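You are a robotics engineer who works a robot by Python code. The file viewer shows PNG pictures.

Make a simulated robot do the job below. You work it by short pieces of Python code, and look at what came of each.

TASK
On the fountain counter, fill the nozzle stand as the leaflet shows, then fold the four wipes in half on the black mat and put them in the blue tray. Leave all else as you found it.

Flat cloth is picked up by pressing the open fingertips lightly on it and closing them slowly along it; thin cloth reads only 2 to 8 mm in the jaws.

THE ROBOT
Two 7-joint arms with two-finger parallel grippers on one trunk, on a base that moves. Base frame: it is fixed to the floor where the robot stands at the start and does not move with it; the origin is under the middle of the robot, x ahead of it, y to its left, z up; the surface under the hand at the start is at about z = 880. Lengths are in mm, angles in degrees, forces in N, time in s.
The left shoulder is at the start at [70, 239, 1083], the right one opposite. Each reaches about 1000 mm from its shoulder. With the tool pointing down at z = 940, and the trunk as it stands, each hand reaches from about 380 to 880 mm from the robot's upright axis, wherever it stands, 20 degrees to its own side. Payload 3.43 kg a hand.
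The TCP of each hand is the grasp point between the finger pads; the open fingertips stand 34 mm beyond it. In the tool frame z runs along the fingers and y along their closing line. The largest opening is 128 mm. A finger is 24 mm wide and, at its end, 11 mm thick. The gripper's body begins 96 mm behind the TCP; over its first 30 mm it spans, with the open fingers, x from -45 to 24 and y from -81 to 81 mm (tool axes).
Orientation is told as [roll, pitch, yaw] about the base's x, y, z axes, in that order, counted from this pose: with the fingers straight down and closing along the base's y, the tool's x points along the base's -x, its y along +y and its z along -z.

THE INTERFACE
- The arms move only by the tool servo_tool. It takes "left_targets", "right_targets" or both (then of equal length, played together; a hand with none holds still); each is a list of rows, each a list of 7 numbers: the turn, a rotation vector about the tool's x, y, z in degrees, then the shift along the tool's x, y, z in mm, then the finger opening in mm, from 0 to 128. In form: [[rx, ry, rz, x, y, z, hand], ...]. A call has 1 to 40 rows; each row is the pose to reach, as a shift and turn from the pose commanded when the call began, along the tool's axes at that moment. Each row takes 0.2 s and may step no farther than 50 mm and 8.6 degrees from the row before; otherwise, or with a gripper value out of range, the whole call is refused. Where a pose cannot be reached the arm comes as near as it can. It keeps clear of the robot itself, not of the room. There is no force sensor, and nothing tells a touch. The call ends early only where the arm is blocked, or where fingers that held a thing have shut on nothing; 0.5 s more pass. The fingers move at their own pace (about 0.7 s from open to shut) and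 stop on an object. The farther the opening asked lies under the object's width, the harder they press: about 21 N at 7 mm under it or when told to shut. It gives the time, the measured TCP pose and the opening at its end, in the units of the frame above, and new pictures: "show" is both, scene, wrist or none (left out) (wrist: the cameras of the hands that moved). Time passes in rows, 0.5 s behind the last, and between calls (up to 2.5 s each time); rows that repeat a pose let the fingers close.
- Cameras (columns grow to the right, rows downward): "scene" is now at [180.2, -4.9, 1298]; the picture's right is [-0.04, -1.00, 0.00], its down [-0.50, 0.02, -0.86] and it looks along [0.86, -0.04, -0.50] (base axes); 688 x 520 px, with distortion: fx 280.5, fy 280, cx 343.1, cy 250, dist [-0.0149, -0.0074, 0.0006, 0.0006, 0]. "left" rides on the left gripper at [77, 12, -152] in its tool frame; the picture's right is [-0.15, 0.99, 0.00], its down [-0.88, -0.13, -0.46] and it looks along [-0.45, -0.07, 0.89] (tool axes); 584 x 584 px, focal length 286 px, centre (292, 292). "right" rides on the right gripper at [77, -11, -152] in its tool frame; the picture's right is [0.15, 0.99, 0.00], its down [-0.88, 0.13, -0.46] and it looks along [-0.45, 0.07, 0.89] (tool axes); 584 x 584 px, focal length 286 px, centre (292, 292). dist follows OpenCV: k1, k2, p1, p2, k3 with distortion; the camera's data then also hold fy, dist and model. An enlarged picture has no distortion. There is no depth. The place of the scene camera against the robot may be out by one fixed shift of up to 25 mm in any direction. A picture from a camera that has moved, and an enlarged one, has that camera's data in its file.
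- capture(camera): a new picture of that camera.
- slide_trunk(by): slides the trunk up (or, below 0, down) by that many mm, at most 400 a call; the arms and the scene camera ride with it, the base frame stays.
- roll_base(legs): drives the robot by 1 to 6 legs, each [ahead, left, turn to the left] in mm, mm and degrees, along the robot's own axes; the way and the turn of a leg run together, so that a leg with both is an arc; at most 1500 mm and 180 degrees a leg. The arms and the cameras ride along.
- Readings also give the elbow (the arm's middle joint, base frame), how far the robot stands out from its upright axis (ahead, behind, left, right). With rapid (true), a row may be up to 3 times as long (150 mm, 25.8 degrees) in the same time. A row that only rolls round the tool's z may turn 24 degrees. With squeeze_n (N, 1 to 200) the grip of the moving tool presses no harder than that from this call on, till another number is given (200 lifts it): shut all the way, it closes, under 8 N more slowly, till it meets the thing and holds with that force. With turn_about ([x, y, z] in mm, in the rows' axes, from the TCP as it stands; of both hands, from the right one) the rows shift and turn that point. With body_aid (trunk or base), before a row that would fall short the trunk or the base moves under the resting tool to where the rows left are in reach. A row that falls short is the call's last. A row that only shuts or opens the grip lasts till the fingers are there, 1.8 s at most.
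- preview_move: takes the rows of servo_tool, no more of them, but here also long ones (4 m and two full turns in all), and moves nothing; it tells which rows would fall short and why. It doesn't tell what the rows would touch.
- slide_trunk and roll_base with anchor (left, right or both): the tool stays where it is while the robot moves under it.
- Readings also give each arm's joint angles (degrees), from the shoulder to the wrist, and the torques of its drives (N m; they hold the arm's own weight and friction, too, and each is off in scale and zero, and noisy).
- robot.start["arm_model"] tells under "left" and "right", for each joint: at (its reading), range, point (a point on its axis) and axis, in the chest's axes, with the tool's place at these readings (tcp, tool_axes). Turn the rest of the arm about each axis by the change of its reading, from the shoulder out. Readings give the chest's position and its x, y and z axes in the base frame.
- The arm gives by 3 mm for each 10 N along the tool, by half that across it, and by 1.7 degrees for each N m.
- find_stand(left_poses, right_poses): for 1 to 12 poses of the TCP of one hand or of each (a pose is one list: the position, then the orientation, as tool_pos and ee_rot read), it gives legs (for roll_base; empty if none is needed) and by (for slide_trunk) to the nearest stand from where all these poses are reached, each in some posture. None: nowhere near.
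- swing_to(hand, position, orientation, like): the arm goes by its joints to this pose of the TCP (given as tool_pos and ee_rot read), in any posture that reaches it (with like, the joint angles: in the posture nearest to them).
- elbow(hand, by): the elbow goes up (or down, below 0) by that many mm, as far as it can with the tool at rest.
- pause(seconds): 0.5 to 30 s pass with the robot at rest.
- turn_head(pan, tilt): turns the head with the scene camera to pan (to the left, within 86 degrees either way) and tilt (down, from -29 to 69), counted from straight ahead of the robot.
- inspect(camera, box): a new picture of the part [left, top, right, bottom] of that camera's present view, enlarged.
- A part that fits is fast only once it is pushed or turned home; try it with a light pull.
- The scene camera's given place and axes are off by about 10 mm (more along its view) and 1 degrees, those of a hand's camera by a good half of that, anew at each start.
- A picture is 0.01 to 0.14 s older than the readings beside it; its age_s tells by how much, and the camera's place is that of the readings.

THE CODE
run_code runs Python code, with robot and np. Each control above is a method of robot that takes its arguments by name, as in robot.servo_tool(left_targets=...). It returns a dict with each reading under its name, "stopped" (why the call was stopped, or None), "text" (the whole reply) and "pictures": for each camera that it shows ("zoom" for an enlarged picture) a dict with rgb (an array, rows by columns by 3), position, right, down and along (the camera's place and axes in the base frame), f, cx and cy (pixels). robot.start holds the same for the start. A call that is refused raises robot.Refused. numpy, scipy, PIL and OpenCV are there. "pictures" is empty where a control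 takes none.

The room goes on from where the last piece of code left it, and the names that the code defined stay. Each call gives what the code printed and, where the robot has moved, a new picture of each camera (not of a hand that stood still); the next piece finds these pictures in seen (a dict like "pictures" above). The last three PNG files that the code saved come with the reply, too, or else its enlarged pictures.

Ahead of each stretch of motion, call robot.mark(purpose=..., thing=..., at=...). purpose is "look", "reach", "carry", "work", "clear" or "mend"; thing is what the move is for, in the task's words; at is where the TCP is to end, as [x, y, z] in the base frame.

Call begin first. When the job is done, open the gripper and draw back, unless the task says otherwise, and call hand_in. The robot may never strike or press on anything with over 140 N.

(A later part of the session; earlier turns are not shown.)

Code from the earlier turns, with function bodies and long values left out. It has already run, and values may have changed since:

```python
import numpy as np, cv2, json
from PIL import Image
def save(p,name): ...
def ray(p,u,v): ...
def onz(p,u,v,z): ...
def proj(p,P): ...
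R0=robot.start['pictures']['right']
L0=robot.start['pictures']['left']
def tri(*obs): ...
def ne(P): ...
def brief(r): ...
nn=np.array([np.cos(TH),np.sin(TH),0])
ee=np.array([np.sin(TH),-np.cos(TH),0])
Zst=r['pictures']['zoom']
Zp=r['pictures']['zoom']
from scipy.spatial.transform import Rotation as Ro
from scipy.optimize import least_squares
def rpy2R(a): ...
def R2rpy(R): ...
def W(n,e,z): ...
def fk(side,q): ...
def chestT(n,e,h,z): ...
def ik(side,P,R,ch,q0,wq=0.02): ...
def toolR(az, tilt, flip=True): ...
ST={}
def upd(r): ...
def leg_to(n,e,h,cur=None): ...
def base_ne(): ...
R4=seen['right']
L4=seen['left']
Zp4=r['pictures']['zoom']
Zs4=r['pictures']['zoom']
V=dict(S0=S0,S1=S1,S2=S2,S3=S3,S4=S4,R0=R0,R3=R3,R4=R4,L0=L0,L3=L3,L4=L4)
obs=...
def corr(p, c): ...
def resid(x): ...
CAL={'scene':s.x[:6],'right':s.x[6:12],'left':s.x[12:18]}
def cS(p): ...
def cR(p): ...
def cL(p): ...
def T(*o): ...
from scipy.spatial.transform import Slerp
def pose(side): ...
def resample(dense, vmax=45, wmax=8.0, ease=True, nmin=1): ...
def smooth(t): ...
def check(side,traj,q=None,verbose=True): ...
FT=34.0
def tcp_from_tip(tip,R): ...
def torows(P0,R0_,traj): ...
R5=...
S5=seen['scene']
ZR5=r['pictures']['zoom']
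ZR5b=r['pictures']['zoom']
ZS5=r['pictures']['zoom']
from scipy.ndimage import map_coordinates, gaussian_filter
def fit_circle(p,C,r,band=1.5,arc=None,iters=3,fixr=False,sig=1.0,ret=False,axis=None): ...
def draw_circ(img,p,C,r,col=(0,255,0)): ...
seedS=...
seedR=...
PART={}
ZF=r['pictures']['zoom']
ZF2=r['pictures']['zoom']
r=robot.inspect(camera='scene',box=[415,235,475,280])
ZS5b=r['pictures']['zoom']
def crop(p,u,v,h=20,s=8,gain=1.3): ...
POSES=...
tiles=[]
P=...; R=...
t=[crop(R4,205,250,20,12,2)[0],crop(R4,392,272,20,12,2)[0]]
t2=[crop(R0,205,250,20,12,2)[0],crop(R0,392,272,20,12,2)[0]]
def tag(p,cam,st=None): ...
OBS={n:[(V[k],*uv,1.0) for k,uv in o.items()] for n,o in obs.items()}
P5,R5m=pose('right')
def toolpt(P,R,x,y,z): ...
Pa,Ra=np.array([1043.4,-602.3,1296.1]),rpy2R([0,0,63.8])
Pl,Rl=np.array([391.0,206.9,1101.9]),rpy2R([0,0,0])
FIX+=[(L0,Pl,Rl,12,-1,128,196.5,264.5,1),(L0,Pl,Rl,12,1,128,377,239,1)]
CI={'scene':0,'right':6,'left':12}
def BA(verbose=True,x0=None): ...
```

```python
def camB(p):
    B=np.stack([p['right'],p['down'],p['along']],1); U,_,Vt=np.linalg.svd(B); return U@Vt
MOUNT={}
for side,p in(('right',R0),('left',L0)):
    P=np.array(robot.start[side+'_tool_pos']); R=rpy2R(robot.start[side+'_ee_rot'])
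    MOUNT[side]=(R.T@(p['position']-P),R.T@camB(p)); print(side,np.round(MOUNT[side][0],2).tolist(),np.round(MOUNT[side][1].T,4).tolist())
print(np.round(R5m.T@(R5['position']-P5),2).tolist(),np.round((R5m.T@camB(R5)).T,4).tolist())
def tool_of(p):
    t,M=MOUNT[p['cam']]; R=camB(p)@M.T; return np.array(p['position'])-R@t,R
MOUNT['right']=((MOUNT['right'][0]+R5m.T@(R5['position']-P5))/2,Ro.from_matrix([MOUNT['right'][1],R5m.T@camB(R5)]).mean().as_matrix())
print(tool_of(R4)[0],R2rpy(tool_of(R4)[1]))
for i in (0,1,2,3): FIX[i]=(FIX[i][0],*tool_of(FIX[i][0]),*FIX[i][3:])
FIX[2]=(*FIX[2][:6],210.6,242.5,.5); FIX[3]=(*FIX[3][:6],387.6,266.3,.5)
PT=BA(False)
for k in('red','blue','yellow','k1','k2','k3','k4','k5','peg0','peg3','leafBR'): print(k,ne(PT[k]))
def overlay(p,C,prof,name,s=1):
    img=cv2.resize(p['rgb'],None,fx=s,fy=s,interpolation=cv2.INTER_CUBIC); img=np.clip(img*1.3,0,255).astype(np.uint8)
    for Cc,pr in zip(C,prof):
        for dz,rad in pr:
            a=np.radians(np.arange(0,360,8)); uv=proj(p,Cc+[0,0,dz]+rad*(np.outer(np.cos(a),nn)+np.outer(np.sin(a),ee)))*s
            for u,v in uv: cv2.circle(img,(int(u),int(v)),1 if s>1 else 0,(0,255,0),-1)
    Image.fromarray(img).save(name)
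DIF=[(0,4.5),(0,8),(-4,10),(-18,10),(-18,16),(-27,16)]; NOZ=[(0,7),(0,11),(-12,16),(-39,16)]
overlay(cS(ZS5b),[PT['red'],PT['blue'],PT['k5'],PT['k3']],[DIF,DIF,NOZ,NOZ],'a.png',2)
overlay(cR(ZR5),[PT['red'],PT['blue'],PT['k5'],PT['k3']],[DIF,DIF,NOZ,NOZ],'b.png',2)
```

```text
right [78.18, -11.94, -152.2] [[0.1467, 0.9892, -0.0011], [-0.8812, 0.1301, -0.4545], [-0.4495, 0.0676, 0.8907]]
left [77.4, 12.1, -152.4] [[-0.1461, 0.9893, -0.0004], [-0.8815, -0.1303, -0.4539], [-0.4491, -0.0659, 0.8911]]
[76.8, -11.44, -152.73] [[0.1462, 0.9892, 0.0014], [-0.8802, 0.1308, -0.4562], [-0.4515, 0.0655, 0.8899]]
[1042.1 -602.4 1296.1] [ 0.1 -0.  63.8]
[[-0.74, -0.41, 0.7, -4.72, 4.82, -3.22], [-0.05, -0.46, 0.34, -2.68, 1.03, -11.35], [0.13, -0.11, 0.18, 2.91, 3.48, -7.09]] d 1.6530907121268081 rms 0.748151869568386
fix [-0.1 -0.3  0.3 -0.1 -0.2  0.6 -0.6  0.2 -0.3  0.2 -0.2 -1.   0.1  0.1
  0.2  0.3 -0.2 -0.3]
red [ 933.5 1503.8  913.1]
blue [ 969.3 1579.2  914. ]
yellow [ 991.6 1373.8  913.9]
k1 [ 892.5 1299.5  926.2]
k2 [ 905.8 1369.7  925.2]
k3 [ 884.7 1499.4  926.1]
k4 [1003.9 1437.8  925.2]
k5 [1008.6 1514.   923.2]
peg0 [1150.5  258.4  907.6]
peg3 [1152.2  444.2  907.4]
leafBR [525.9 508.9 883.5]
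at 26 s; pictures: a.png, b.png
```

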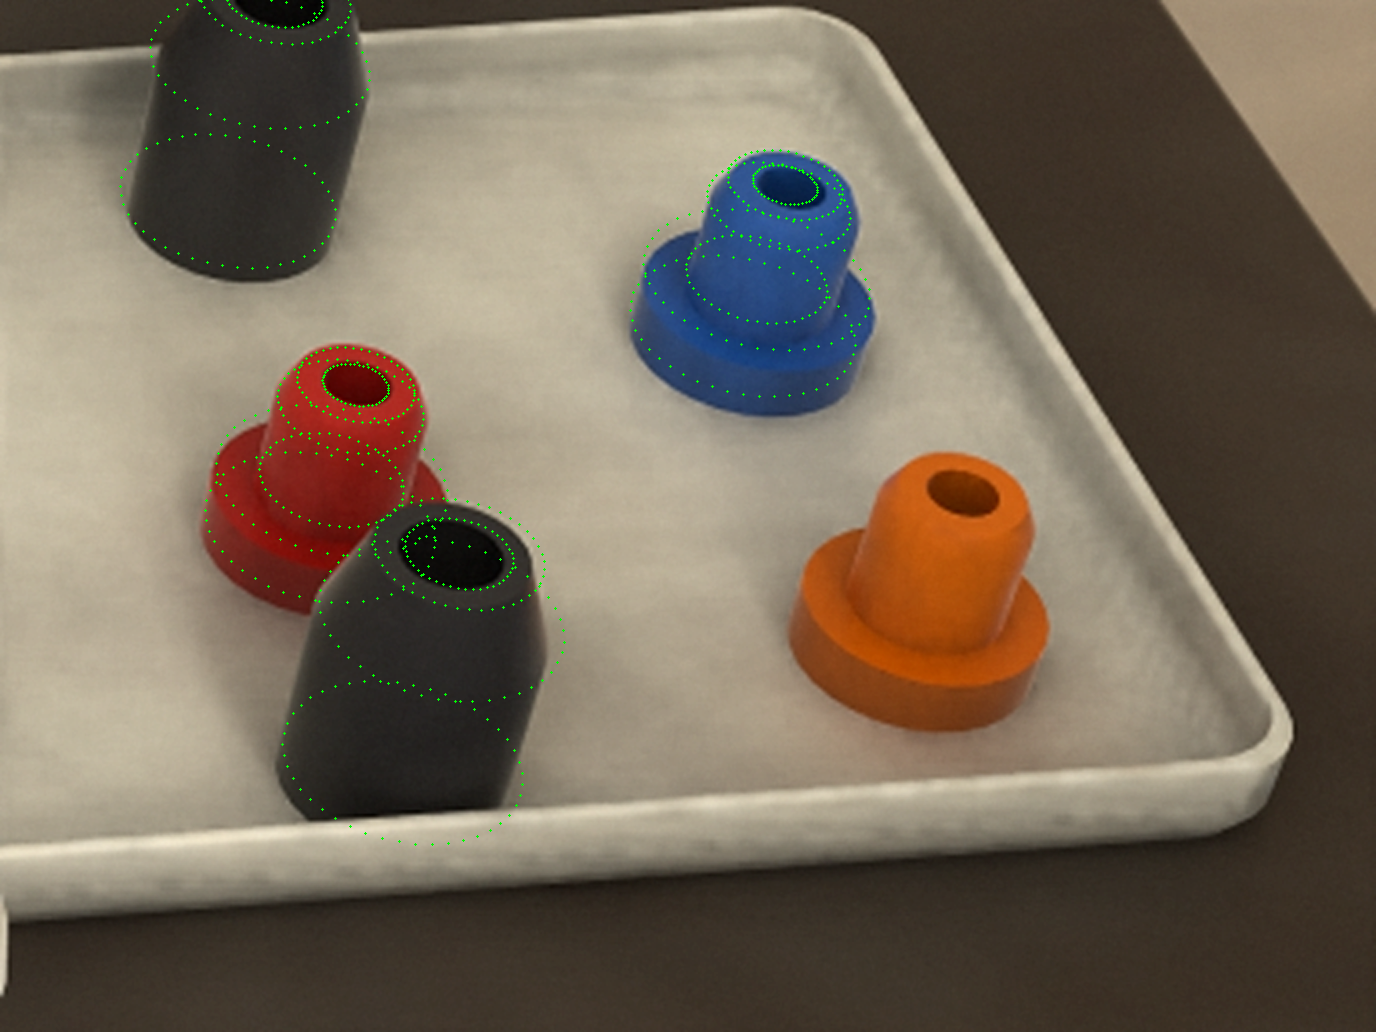

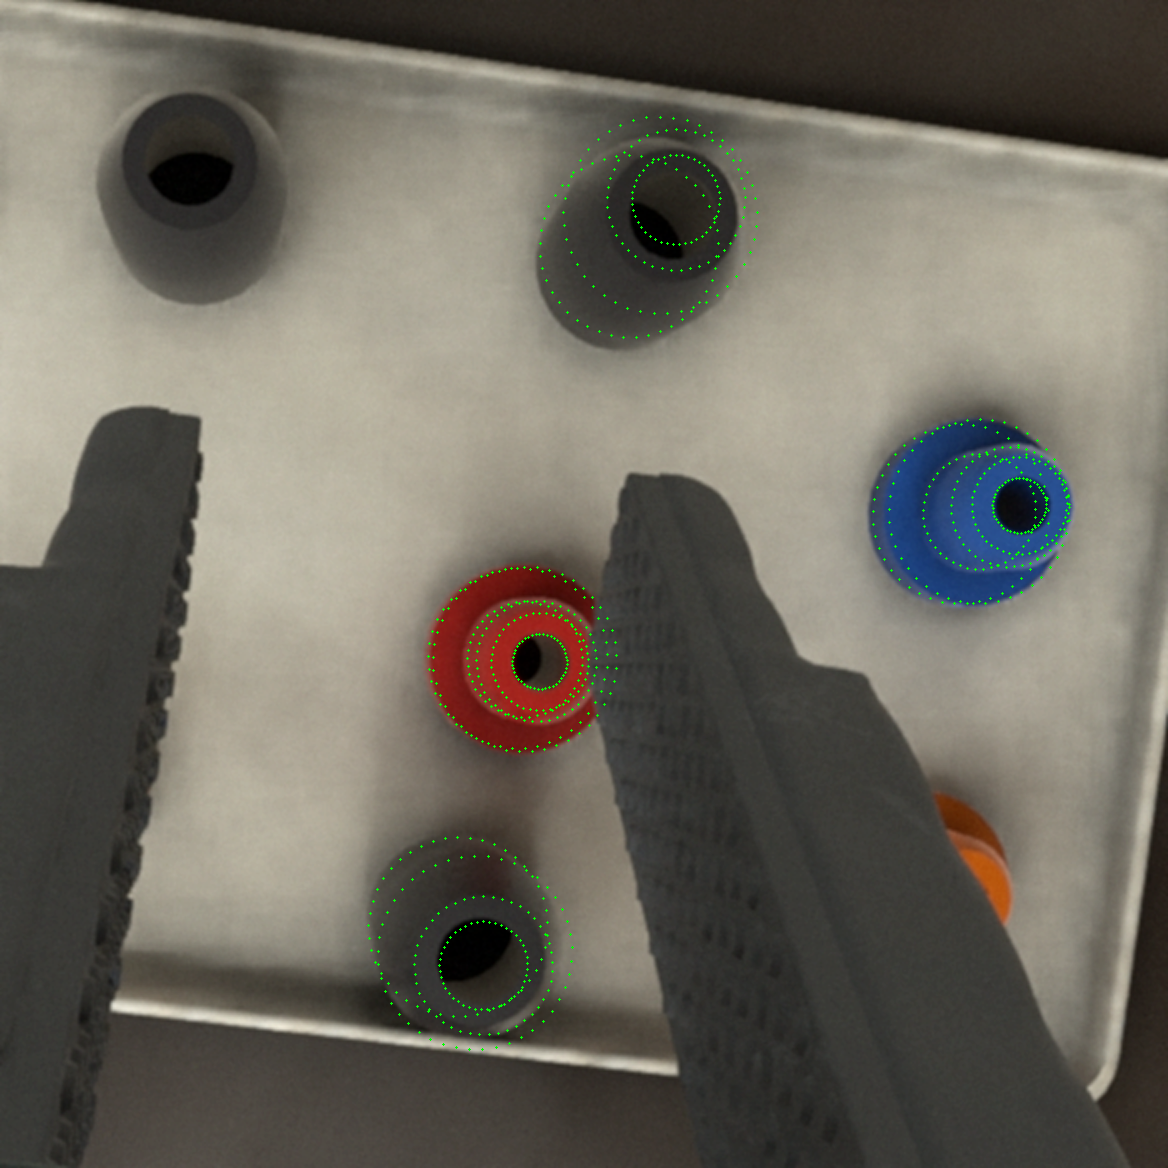

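```python
_fc=fit_circle
def fit_circle(p,*a,**k):
    q=dict(p); q['cx']=p['cx']-.5; q['cy']=p['cy']-.5
    return _fc(q,*a,**k)
def densify(wps,n=24,rnd=40):
    # polyline through (P,R,o) with rounded corners
    d=[]
    for (p,r,o),(p2,r2,o2) in zip(wps[:-1],wps[1:]):
        sl=Slerp([0,1],Ro.from_matrix([r,r2]))
        d.append([(p+(p2-p)*t,sl(t).as_matrix(),o+(o2-o)*t) for t in np.linspace(0,1,n+1)])
    Ls=[np.linalg.norm(b[0]-a[0]) for a,b in zip(wps[:-1],wps[1:])]
    for i in range(len(d)-1):
        if min(Ls[i],Ls[i+1])<1e-3 or rnd<=0: continue
        rr=min(rnd,.45*Ls[i],.45*Ls[i+1]); k1=int(rr/Ls[i]*n); k2=int(rr/Ls[i+1]*n)
        if k1<1 or k2<1: continue
        A,B,C=d[i][n-k1][0],d[i][n][0].copy(),d[i+1][k2][0]
        for j in range(k1+1):
            t=.5*j/k1; d[i][n-k1+j]=((1-t)**2*A+2*t*(1-t)*B+t*t*C,*d[i][n-k1+j][1:])
        for j in range(k2+1):
            t=.5+.5*j/k2; d[i+1][j]=((1-t)**2*A+2*t*(1-t)*B+t*t*C,*d[i+1][j][1:])
    return [d[0][0]]+[x for s_ in d for x in s_[1:]]
OPEN={'left':128.,'right':44.}; CMD={}
def play(side,traj,show='none',fromcmd=False,**kw):
    P0,R0_=CMD[side] if fromcmd else pose(side)
    while traj:
        part,traj=traj[:40],traj[40:]
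        r=upd(robot.servo_tool(**{side+'_targets':torows(P0,R0_,part)},show=show if not traj else 'none',**kw))
        P0,R0_,OPEN[side]=part[-1]; CMD[side]=(P0,R0_)
        if r['stopped']: print('STOPPED',r['stopped']); break
    return r
def move(side,wps,vmax=45,wmax=8,rnd=40,tail=(),fromcmd=False,nmin=1,**kw):
    P0,R0_=CMD[side] if fromcmd else pose(side)
    full=[(P0,R0_,OPEN[side])]
    for P,R,o in wps: full.append((np.array(P,float),full[-1][1] if R is None else R,full[-1][2] if o is None else o))
    traj=resample(densify(full,rnd=rnd),vmax,wmax,nmin=nmin)
    for o in tail: traj.append((traj[-1][0],traj[-1][1],o))
    return play(side,traj,fromcmd=fromcmd,**kw)
def tip(side): P,R=pose(side); return P+R[:,2]*FT
def zoom(cam,box,name=None):
    p=robot.inspect(camera=cam,box=[int(round(b)) for b in box])['pictures']['zoom']; p['cam']=cam
    if name: save(p,name)
    return p
def C_(p): return corr(p,CAL[p['cam']])
def zoom_at(cam,P,h=50,name=None):
    p=robot.capture(camera=cam)['pictures'][cam]; p['cam']=cam; u,v=proj(C_(p),P)[0]
    Wd,Hd=(688,520) if cam=='scene' else (584,584); hv=h*Hd/Wd
    u=np.clip(u,h,Wd-h); v=np.clip(v,hv,Hd-hv)
    return zoom(cam,[u-h,v-hv,u+h,v+hv],name)
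Rt=toolR(0,25); n_,e_,z_=ne(PT['red'])
robot.mark(purpose='reach',thing='red diffuser',at=list(tcp_from_tip(W(n_+4,e_,898.5),Rt)))
r=move('right',[(tcp_from_tip(W(n_+4,e_,932),Rt),Rt,36)],vmax=30); print(ne(tip('right')),ST['right_opening'])
Z6=zoom_at('right',PT['red'],55,'a.png'); Z6w=zoom('right',[60,60,524,400],'b.png'); ZS6=zoom_at('scene',PT['red'],35,'c.png')
for rad,dz in((4.5,0),(16,-21.5)):
    C,rr,q=fit_circle(C_(Z6),PT['red']+[0,0,dz],rad,band=1.5); print(ne(C),rr,q)
```

```text
[ 937.3 1503.2  931.9] 36.8
[ 933.2 1504.2  913.1] 4.781115516767201 0.027959500093070577
[ 933.2 1504.1  891.6] 16.403974318028233 0.02512796567164699
at 28 s; pictures: scene, right, a.png, b.png, c.png
```

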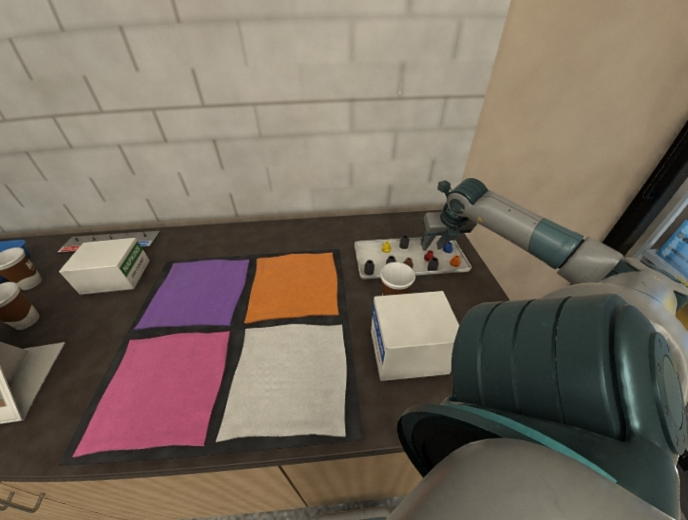

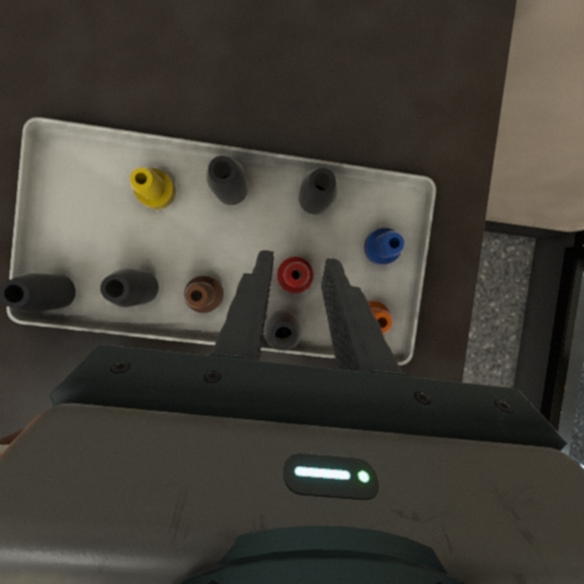

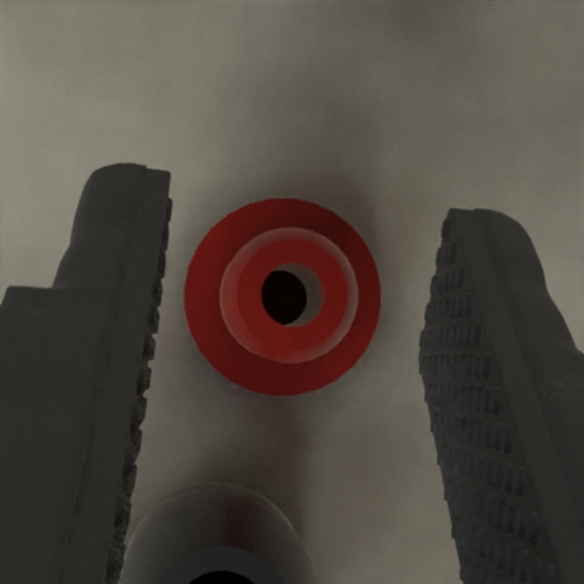

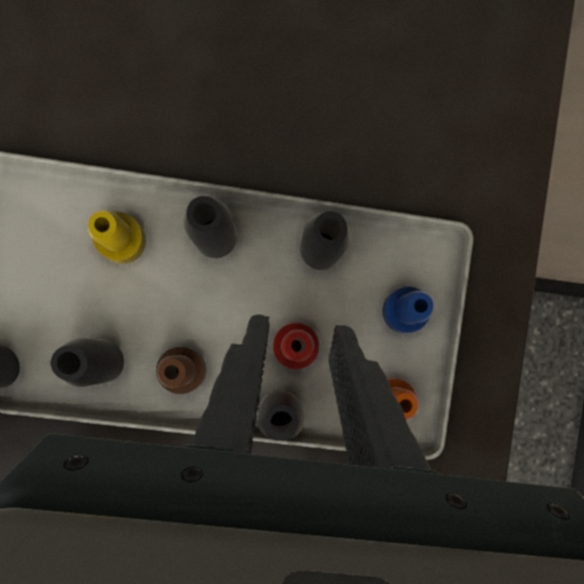

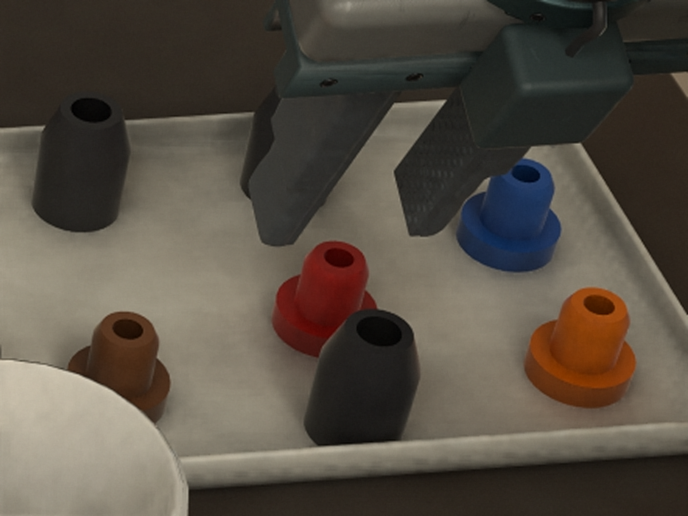

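```python
ZZ={}
for k in('yellow','blue','brown','orange'):
    X=PT.get(k,PART[k]); ZZ[k]=zoom_at('right',X,50)
    C,rr,q=fit_circle(C_(ZZ[k]),X,4.7,band=2.5); print(k,ne(C),round(rr,2),round(q,2))
    uv=proj(C_(ZZ[k]),C)[0]
    if k in OBS: OBS[k].append((ZZ[k],*uv,1.5))
    else: OBS[k]=[(ZS5,*seedS[k],2),(ZZ[k],*uv,1.5)]
C,rr,q=fit_circle(C_(Z6),PT['red'],4.7); OBS['red'].append((Z6,*proj(C_(Z6),C)[0],1.5))
for k,p in(('red',ZR5),('blue',ZR5),('yellow',ZR5b)):
    C,rr,q=fit_circle(C_(p),PT[k],4.7); print(k,'far view',ne(C),round(rr,2))
    OBS[k][1]=(p,*proj(C_(p),C)[0],1.0)
print('flange far',fit_circle(C_(ZR5),PT['red']-[0,0,21.5],16.3,arc=[(160,380)])[1])
FIX+=[(Z6,*tool_of(Z6),12,-1,36.8,170,171,1.5),(Z6,*tool_of(Z6),12,1,36.8,449,208,1.5)]
OBS['k5']=[(ZS5,405,232,2),(ZR5,337,107,1.5)]
PT=BA(False)
for k in('red','blue','yellow','brown','orange','k1','k2','k3','k4','k5','peg0','peg3','leafBR'): print(k,ne(PT[k]))
```

```text
yellow [ 991.1 1374.5  913.9] 4.77 0.01
blue [ 968.9 1579.9  914. ] 4.73 0.0
brown [ 908.5 1425.4  914. ] 7.29 0.34
orange [ 903.  1579.1  914. ] 4.7 0.04
red far view [ 933.5 1503.9  913.1] 4.59
blue far view [ 969.4 1579.7  914. ] 4.6
yellow far view [ 991.5 1374.1  913.9] 4.64
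flange far 16.35259131395786
[[-0.81, -0.4, 0.7, -4.82, 3.83, -3.3], [-0.1, -0.45, 0.35, -2.72, 0.95, -11.84], [0.11, -0.11, 0.18, 2.89, 3.45, -7.36]] d 1.8051353905045058 rms 0.7471299886445553
fix [-0.3 -0.5  0.3 -0.3 -0.1  0.6 -0.8  0.1 -0.3  0.2 -0.1 -1.  -0.1  0.2
  0.2  0.3 -0.2 -0.3  0.3  0.2  0.1  0.3]
red [ 933.2 1504.2  912.8]
blue [ 969.1 1580.2  913.6]
yellow [ 991.4 1374.   913.4]
brown [ 908.3 1424.9  912.8]
orange [ 902.7 1579.7  913. ]
k1 [ 892.4 1299.4  926.4]
k2 [ 905.7 1369.6  925.3]
k3 [ 884.5 1499.5  926.2]
k4 [1003.9 1437.8  925.1]
k5 [1006.  1513.7  925. ]
peg0 [1150.5  258.4  907.3]
peg3 [1152.1  444.2  907.1]
leafBR [525.8 508.7 883.9]
at 28 s; pictures: 050_zoom.png, 052_zoom.png, 054_zoom.png
```

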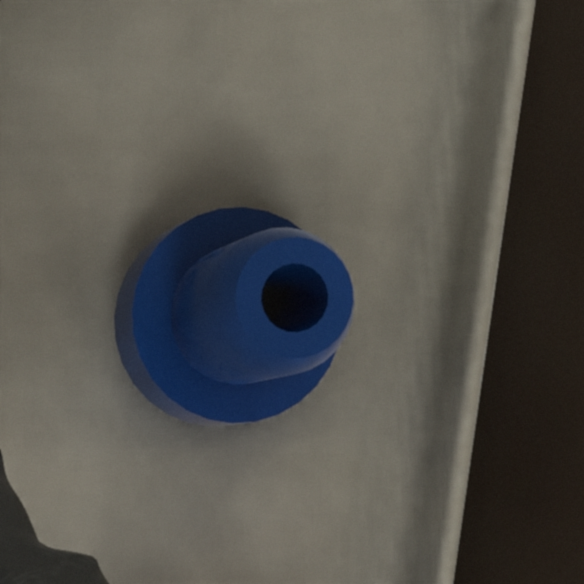

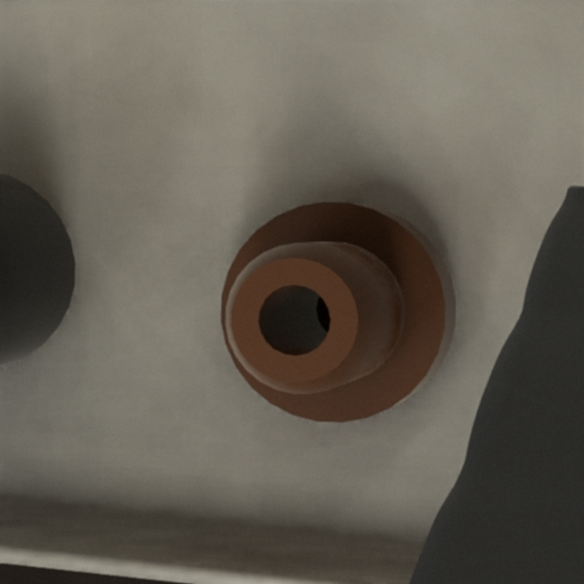

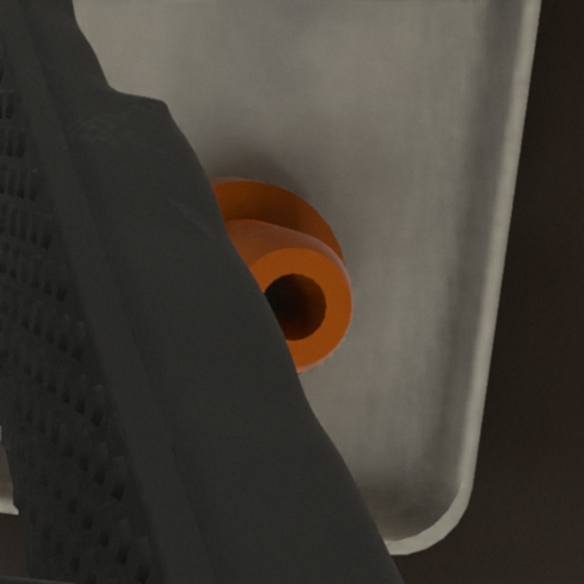

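```python
n_,e_,z_=ne(PT['red'])
r=move('right',[(tcp_from_tip(W(n_+4,e_,898.7),Rt),Rt,None)],vmax=14,tail=[36,0]); print(ne(tip('right')),ST['right_opening'],r['stopped'])
Zg=zoom_at('right',PT['red'],50,'a.png'); ZSg=zoom_at('scene',PT['red'],25,'b.png')
for rad,dz,arc in((4.7,0,None),(16.35,-21.5,[(-40,40),(150,210)])):
    C,rr,q=fit_circle(C_(Zg),PT['red']+[0,0,dz],rad,band=1.5,arc=arc); print(ne(C),rr,q)
```

```text
[ 937.1 1504.4  898.6] 19.8 None
[ 933.5 1504.7  912.8] 4.836853429471828 0.02497729116638281
[ 933.4 1504.6  891.3] 16.491832010559275 0.026520272453364413
at 30 s; pictures: scene, right, a.png, b.png
```

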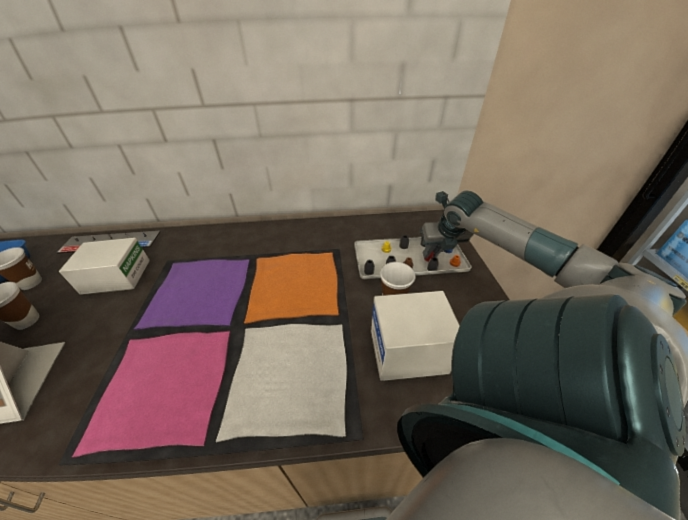

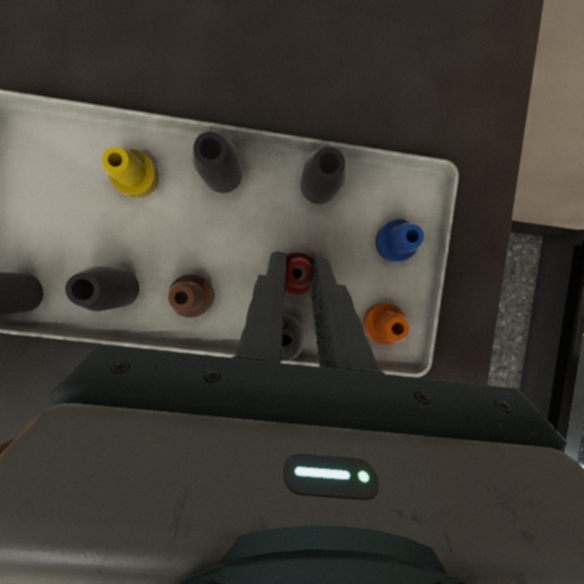

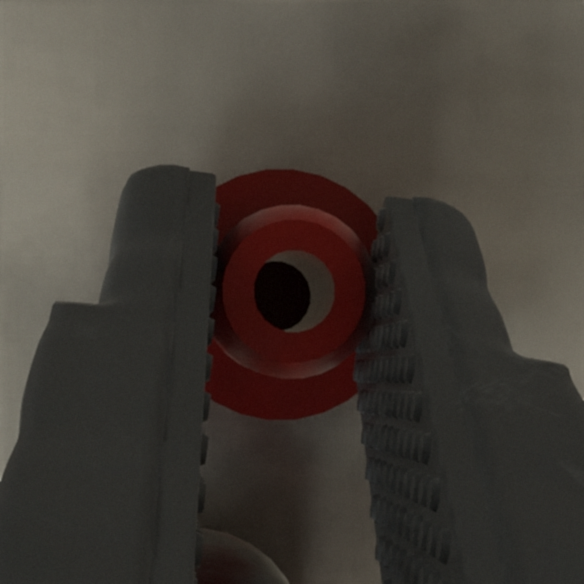

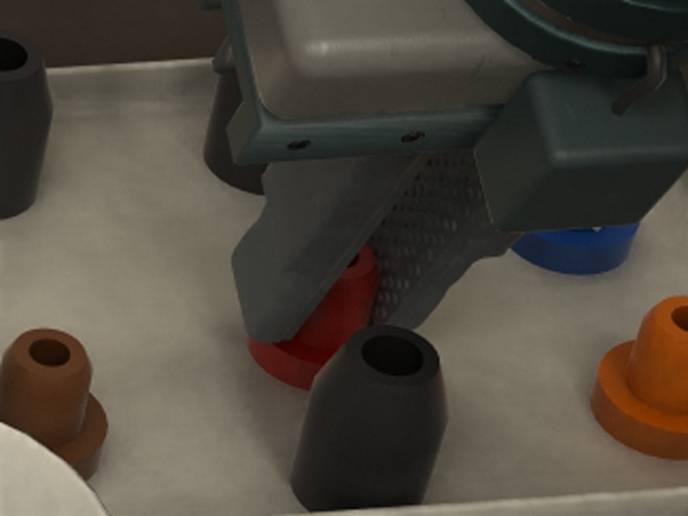

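```python
print('back corner',ne(onz(cR(R5),480,73,881)),ne(onz(cR(R5),300,43,881)))
def held(kind='dif',name=None):
    # top centre and axis of the held part, in tool axes
    P,R=pose('right'); top=P+R@HELD['top']
    z=zoom_at('right',top,50,name); P,R=tool_of(z); top=P+R@HELD['top']; ax=R@HELD['ax']
    C1,r1,q1=fit_circle(C_(z),top,4.8,band=1.5)
    C2,r2,q2=fit_circle(C_(z),top-ax*21.5,16.45,band=1.5,arc=[(-40,40),(150,210)],fixr=True)
    return R.T@(C1-P),R.T@(C2-P),(round(r1,2),round(q1,2),round(q2,2))
Pg,Rg=tool_of(Zg)
C1=fit_circle(C_(Zg),PT['red'],4.8)[0]
HELD=dict(top=Rg.T@(C1-Pg),ax=Rg.T@np.array([0,0,1.]))
np.set_printoptions(precision=2)
print(HELD); H0=held(); print(H0)
robot.mark(purpose='carry',thing='red diffuser',at=list(tcp_from_tip(W(1155,258,903),Rt)))
bn,be,_=base_ne()
r=move('right',[(tcp_from_tip(W(n_+6,e_,985),Rt),Rt,None),(tcp_from_tip(W(bn+1000,be+0,1015),Rt),Rt,None)],vmax=42,rnd=45)
brief(r); print(ne(tip('right')),'elbow',ne(np.array(ST['right_elbow']))); print(held(name='a.png'))
```

```text
back corner [1220.9 1672.8  881. ] [1218.4 1447.6  881. ]
{'top': array([ 3.81,  0.19, 19.77]), 'ax': array([ 0.42, -0.  , -0.91])}
(array([ 3.8 ,  0.19, 19.77]), array([-5.27,  0.11, 39.26]), (np.float64(4.84), np.float64(0.03), np.float64(0.05)))
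t 32.5 stopped None
  left [498.8, -658.7, 1337.3] [0.0, 0.1, 63.9] 128.0 J [127.2, 47.2, -87.5, 126.9, 128.3, -97.8, 83.0] elb [174.0, -579.0, 1509.0]
  right [1446.3, -784.6, 1046.3] [0.2, 25.2, -161.4] 19.5 J [102.6, 62.0, -121.6, 67.1, -98.0, 57.7, 56.1] elb [1183.0, -1102.0, 1350.0]
  base [511.7, -1098.8, 64.1] chest [514.4, -1096.6, 1317.2] out [730.0, 300.0, 600.0, 730.0] head [-50.1, 40.0]
[1134.98 1205.05 1015.54] elbow [ 769.72 1421.77 1350.  ]
(array([ 3.78,  0.17, 19.76]), array([-5.27,  0.2 , 39.26]), (np.float64(4.83), np.float64(0.02), np.float64(0.1)))
at 33 s; pictures: scene, right, a.png
```

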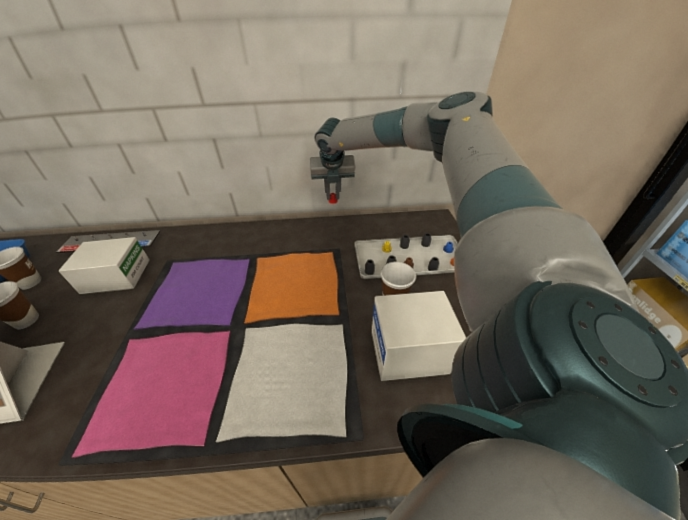

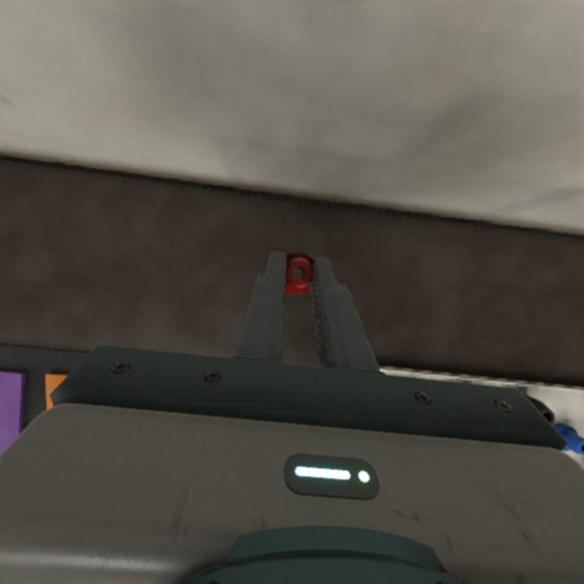

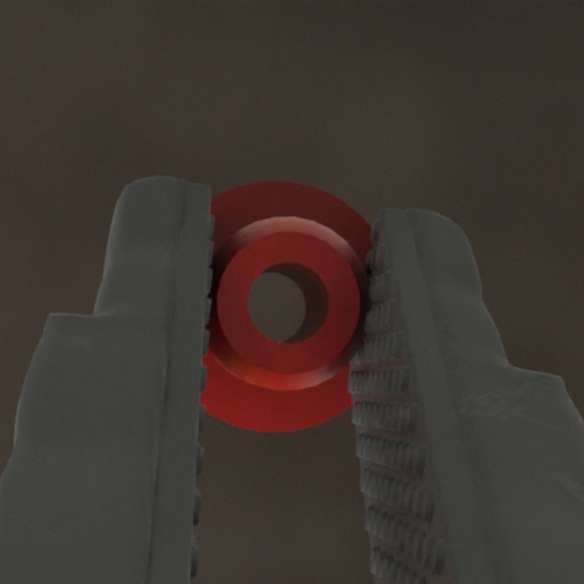

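```python
np.set_printoptions(precision=1)
print('dark thing',ne(onz(cL(L4),530,15,0)),ne(onz(cL(L4),530,15,500)))
lg=leg_to(118,275,45); print(lg)
r=upd(robot.roll_base(legs=[lg])); brief(r); print(base_ne(),ne(tip('right')))
R7=robot.capture(camera='right')['pictures']['right']; R7['cam']='right'
```

```text
dark thing [-706.5  364.7    0. ] [-395.4  523.7  500. ]
[648.5874962927386, 666.1863541983522, -0.4999999999999929]
t 37.5 stopped None
  left [211.8, 216.6, 1337.5] [0.1, 0.1, 62.2] 128.0 J [127.2, 47.2, -87.5, 126.9, 128.3, -97.8, 82.9] elb [-111.0, 307.0, 1509.0]
  right [1155.1, 62.1, 1046.4] [0.0, 25.2, -163.2] 19.5 J [102.6, 62.1, -121.5, 67.1, -97.8, 57.7, 55.9] elb [882.0, -247.0, 1350.0]
  base [209.8, -224.5, 62.1] chest [214.1, -221.5, 1317.2] out [730.0, 300.0, 600.0, 730.0] head [-50.1, 40.0]
[127.2 279.7  43.5] [1129.   310.  1015.6]
at 38 s; pictures: scene, right, left
```

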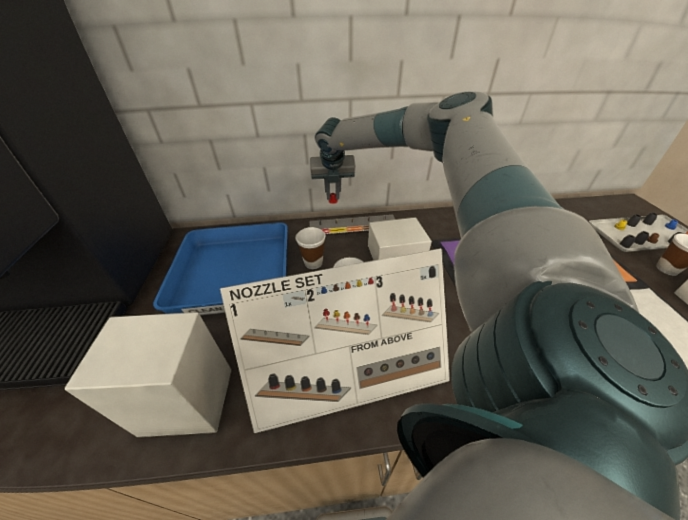

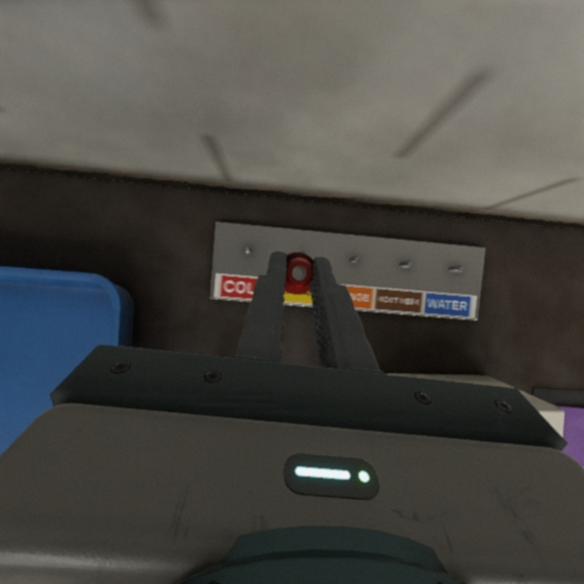

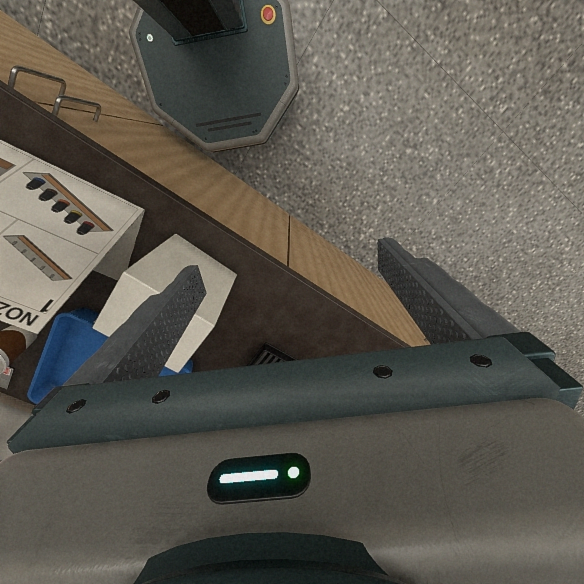

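```python
Z7a=zoom('right',[205,205,305,305],'a.png'); Z7b=zoom('right',[340,190,490,340],'b.png'); ZS7=zoom('scene',[300,175,410,258],'c.png')
for i in range(4): print(i,proj(C_(Z7a),PT['peg%d'%i]),proj(C_(Z7b),PT['peg%d'%i]),proj(C_(ZS7),PT['peg%d'%i]))
```

```text
0 [[243.5 255. ]] [[-363.3  228.4]] [[127.5 280.9]]
1 [[565.7 282.9]] [[-148.5  247. ]] [[228.9 272.7]]
2 [[880.5 311.8]] [[ 61.4 266.2]] [[329.3 264.5]]
3 [[1193.5  342.8]] [[270.  286.9]] [[430.3 256.4]]
at 38 s; pictures: a.png, b.png, c.png
```

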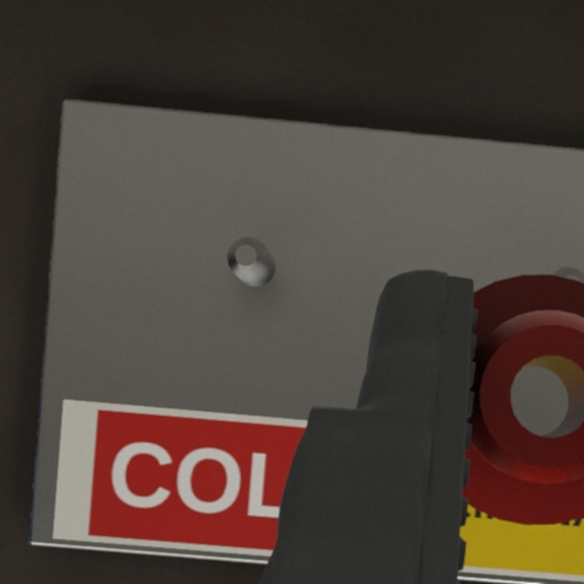

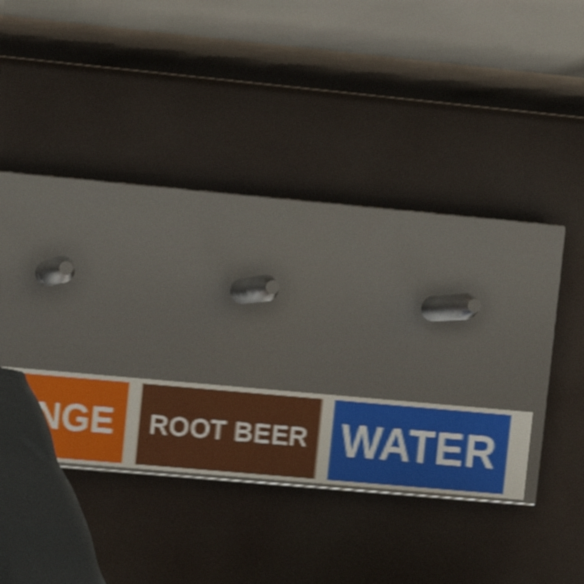

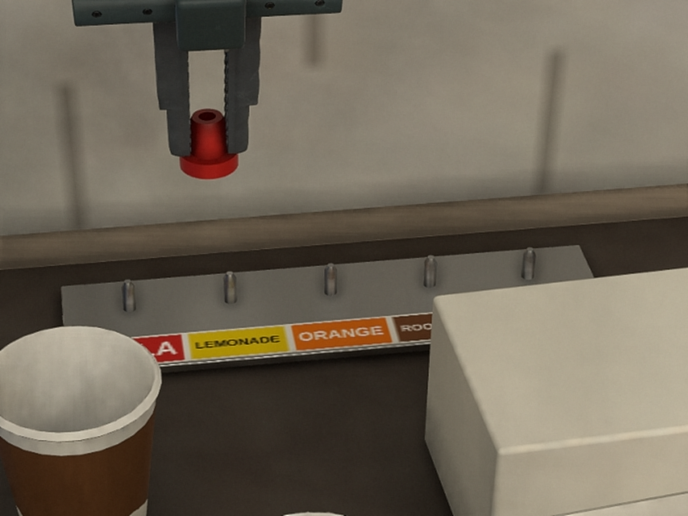

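```python
PEG={}
for i,(p,a,b) in {0:(Z7a,(246,255),(128,282)),2:(Z7b,(66,268),(330,265)),3:(Z7b,(272,287),(430,257)),4:(Z7b,(475,306),(529,249))}.items():
    X,res=tri((C_(p),*a),(C_(ZS7),*b)); print(i,ne(X),res,ne(onz(C_(p),*a,907.3))); PEG[i]=onz(C_(p),*a,907.3)
PEG[1]=(PEG[0]+PEG[2])/2
print('base4',T((C_(Z7b),434,308),(C_(ZS7),529,277)),'corner',T((C_(Z7b),565,226),(C_(ZS7),579,246)),T((C_(Z7a),64,100),(C_(ZS7),62,286)))
HELD['top']=np.array([3.79,0.18,19.76])
def pose_for_top(top,R): return top-R@HELD['top']
top=PEG[0]+[0,0,30.5+7]
r=move('right',[(pose_for_top(top+[0,0,35],Rt),Rt,None),(pose_for_top(top,Rt),Rt,None)],vmax=28); brief(r)
P,R=pose('right'); print('top now',ne(P+R@HELD['top']),'peg',ne(PEG[0]))
Z8=zoom_at('right',P+R@HELD['top'],40,'a.png'); ZS8=zoom_at('scene',PEG[0],25,'b.png')
print(proj(C_(Z8),PEG[0]))
```

```text
0 [1150.6  258.7  906.4] [0.1 0.1] [1150.5  258.9  907.3]
2 [1151.6  382.6  907. ] [0.5 0.5] [1151.6  383.   907.3]
3 [1152.1  444.5  906.9] [0.4 0.4] [1152.1  444.8  907.3]
4 [1152.5  506.5  907. ] [0.5 0.5] [1152.6  506.9  907.3]
base4 (array([1153. ,  508.1,  885.3]), array([0., 0.])) corner (array([1183. ,  547.8,  885.1]), array([0.2, 0.2])) (array([1179.6,  217.9,  887.1]), array([0., 0.]))
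t 39.2 stopped None
  left [211.4, 217.5, 1337.2] [0.0, 0.1, 62.2] 128.0 J [127.2, 47.2, -87.5, 126.9, 128.3, -97.8, 83.0] elb [-111.0, 307.0, 1509.0]
  right [1161.6, 119.0, 961.7] [0.2, 24.9, -161.4] 19.5 J [89.1, 51.4, -118.1, 50.6, -91.9, 49.7, 50.3] elb [870.0, -166.0, 1297.0]
  base [209.8, -224.6, 62.1] chest [213.8, -220.5, 1317.2] out [780.0, 300.0, 600.0, 710.0] head [-50.1, 40.0]
top now [1150.6  258.   945.4] peg [1150.5  258.9  907.3]
[[271.3 305.6]]
at 39 s; pictures: scene, right, a.png, b.png
```

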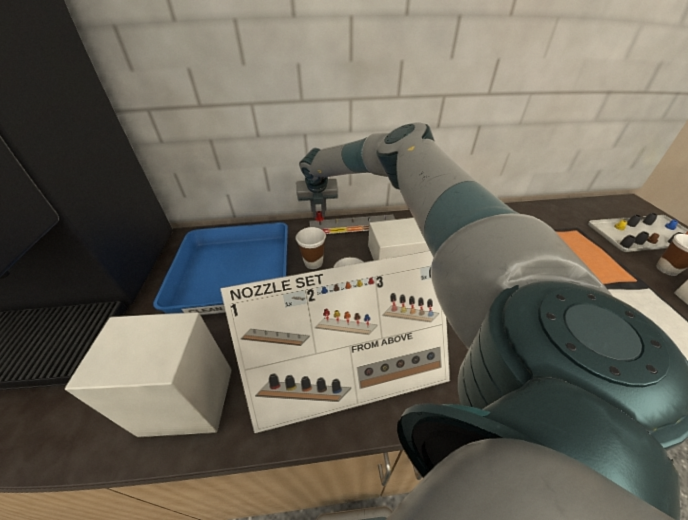

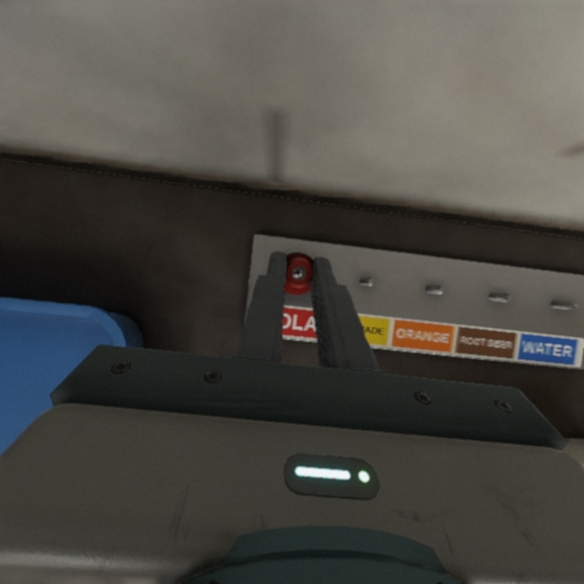

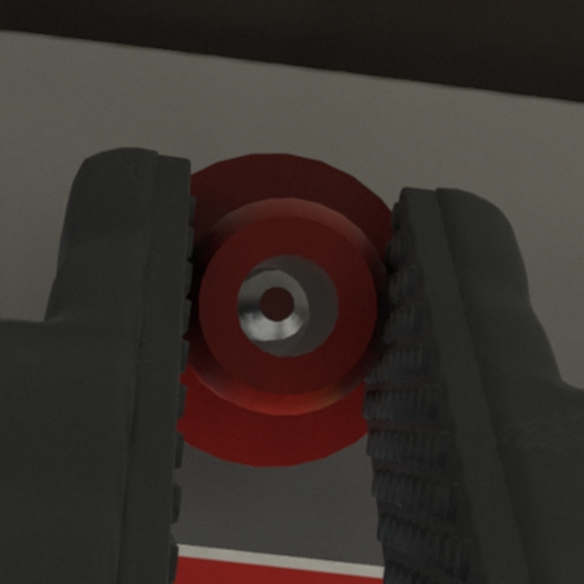

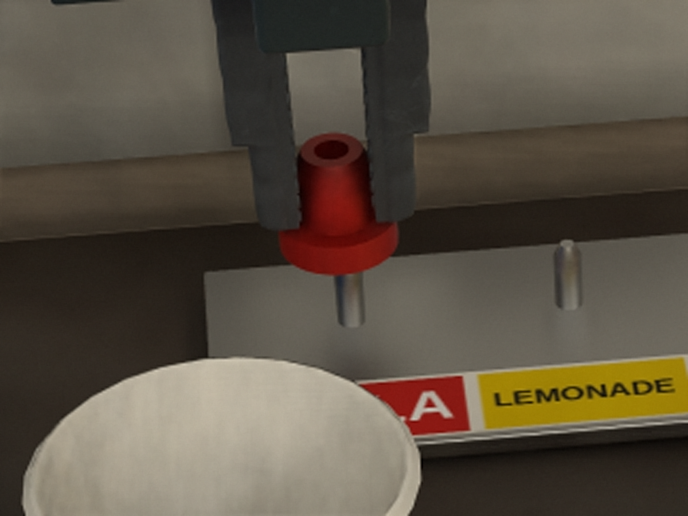

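```python
pg=onz(C_(Z8),277,303,907.2); Pz,Rz=tool_of(Z8); d=pg-(Pz+Rz@HELD['top']); print('offset',ne(d))
dxy=np.array([d[0],d[1],0]); Pc,Rc=CMD['right']; tq0=np.array(ST['right_joint torques']); m0=pose('right')[0]
robot.mark(purpose='work',thing='red diffuser',at=list(Pc+dxy-[0,0,33]))
dz=ne(Pz+Rz@HELD['top'])[2]-916.0
traj=[(Pc+dxy+[0,0,-z],Rc,0) for z in (3,8,14,20,25,dz,dz+2,dz+4)]
r=play('right',traj,fromcmd=True)
P,R=pose('right'); print('went',ne(P-m0),'asked',ne(CMD['right'][0]-Pc),ST['right_ee_rot'],ST['right_opening'],np.array(ST['right_joint torques'])-tq0)
np.set_printoptions(precision=2); print(held(name='a.png'),'top',ne(P+R@HELD['top'])); ZS9=zoom_at('scene',PEG[0],25,'b.png')
```

```text
offset [  1.4   1.7 -38. ]
went [  1.    1.3 -27.7] asked [  1.4   1.7 -33.2] [0.1, 25.1, -161.5] 19.5 [-8.1 -0.3 -3.5  1.2  0.5  0.5 -0. ]
(array([ 3.8 ,  0.24, 19.76]), array([-5.29,  0.2 , 39.25]), (np.float64(4.85), np.float64(0.02), np.float64(0.05))) top [1151.74  259.25  917.71]
at 41 s; pictures: scene, right, a.png, b.png
```

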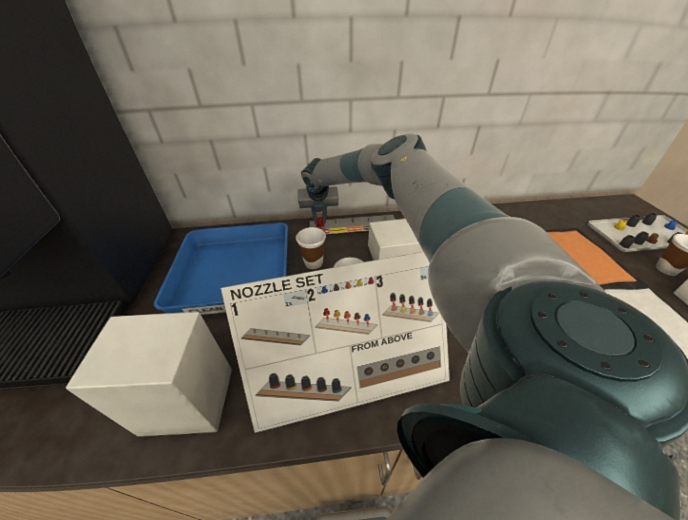

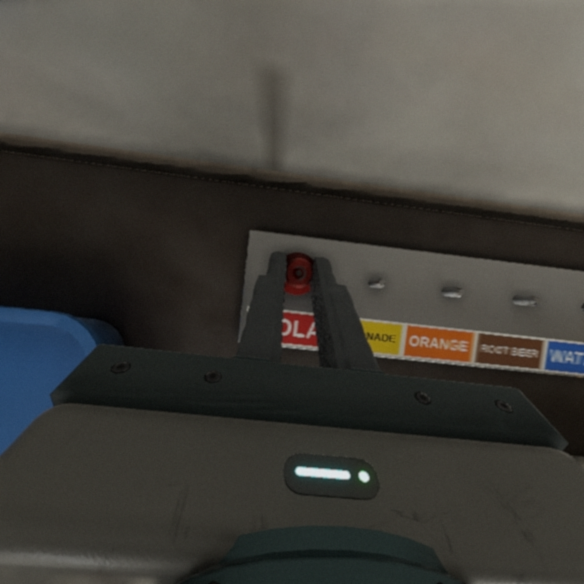

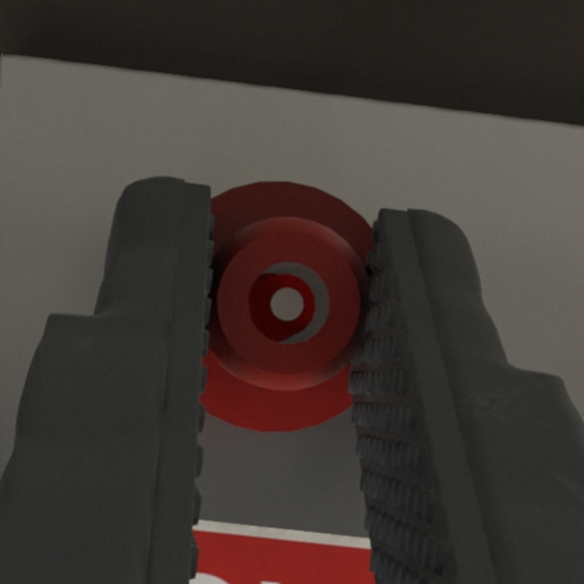

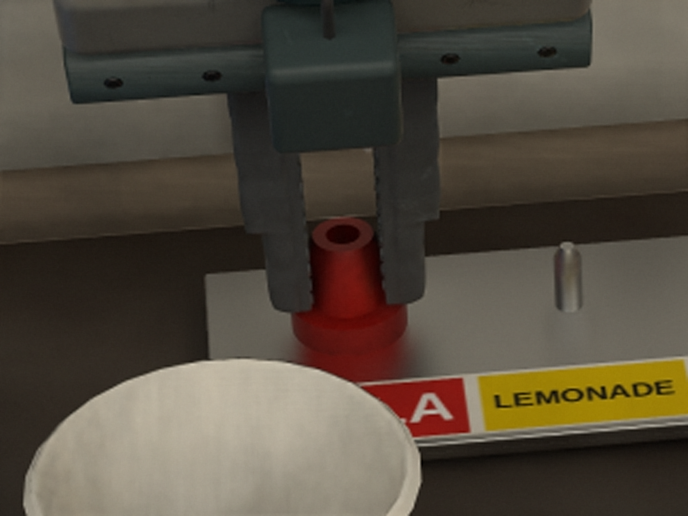

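```python
def platecheck(ref,cur):
    # height change of the hand over the stand, from the spread of features in two hand-camera pictures
    pass
Ra_=robot.capture(camera='right')['pictures']['right']
Pc,Rc=CMD['right']; m1=pose('right')[0]
r=play('right',[(Pc-[0,0,2.5],Rc,0),(Pc-[0,0,5],Rc,0)],fromcmd=True)
P,R=pose('right'); print('went',ne(P-m1),ST['right_ee_rot'],ST['right_opening'],np.array(ST['right_joint torques'])-tq0)
print(held(name='a.png'),'top',ne(P+R@HELD['top'])); ZS10=zoom_at('scene',PEG[0],25,'b.png')
```

```text
went [-0.09 -0.03 -0.1 ] [0.0, 25.5, -161.6] 19.5 [-14.37  -0.73  -5.76   2.23   1.16   0.61   0.2 ]
(array([ 3.87,  0.24, 19.8 ]), array([-5.35,  0.2 , 39.22]), (np.float64(4.86), np.float64(0.02), np.float64(0.05))) top [1151.76  259.21  917.7 ]
at 42 s; pictures: scene, a.png, b.png
```

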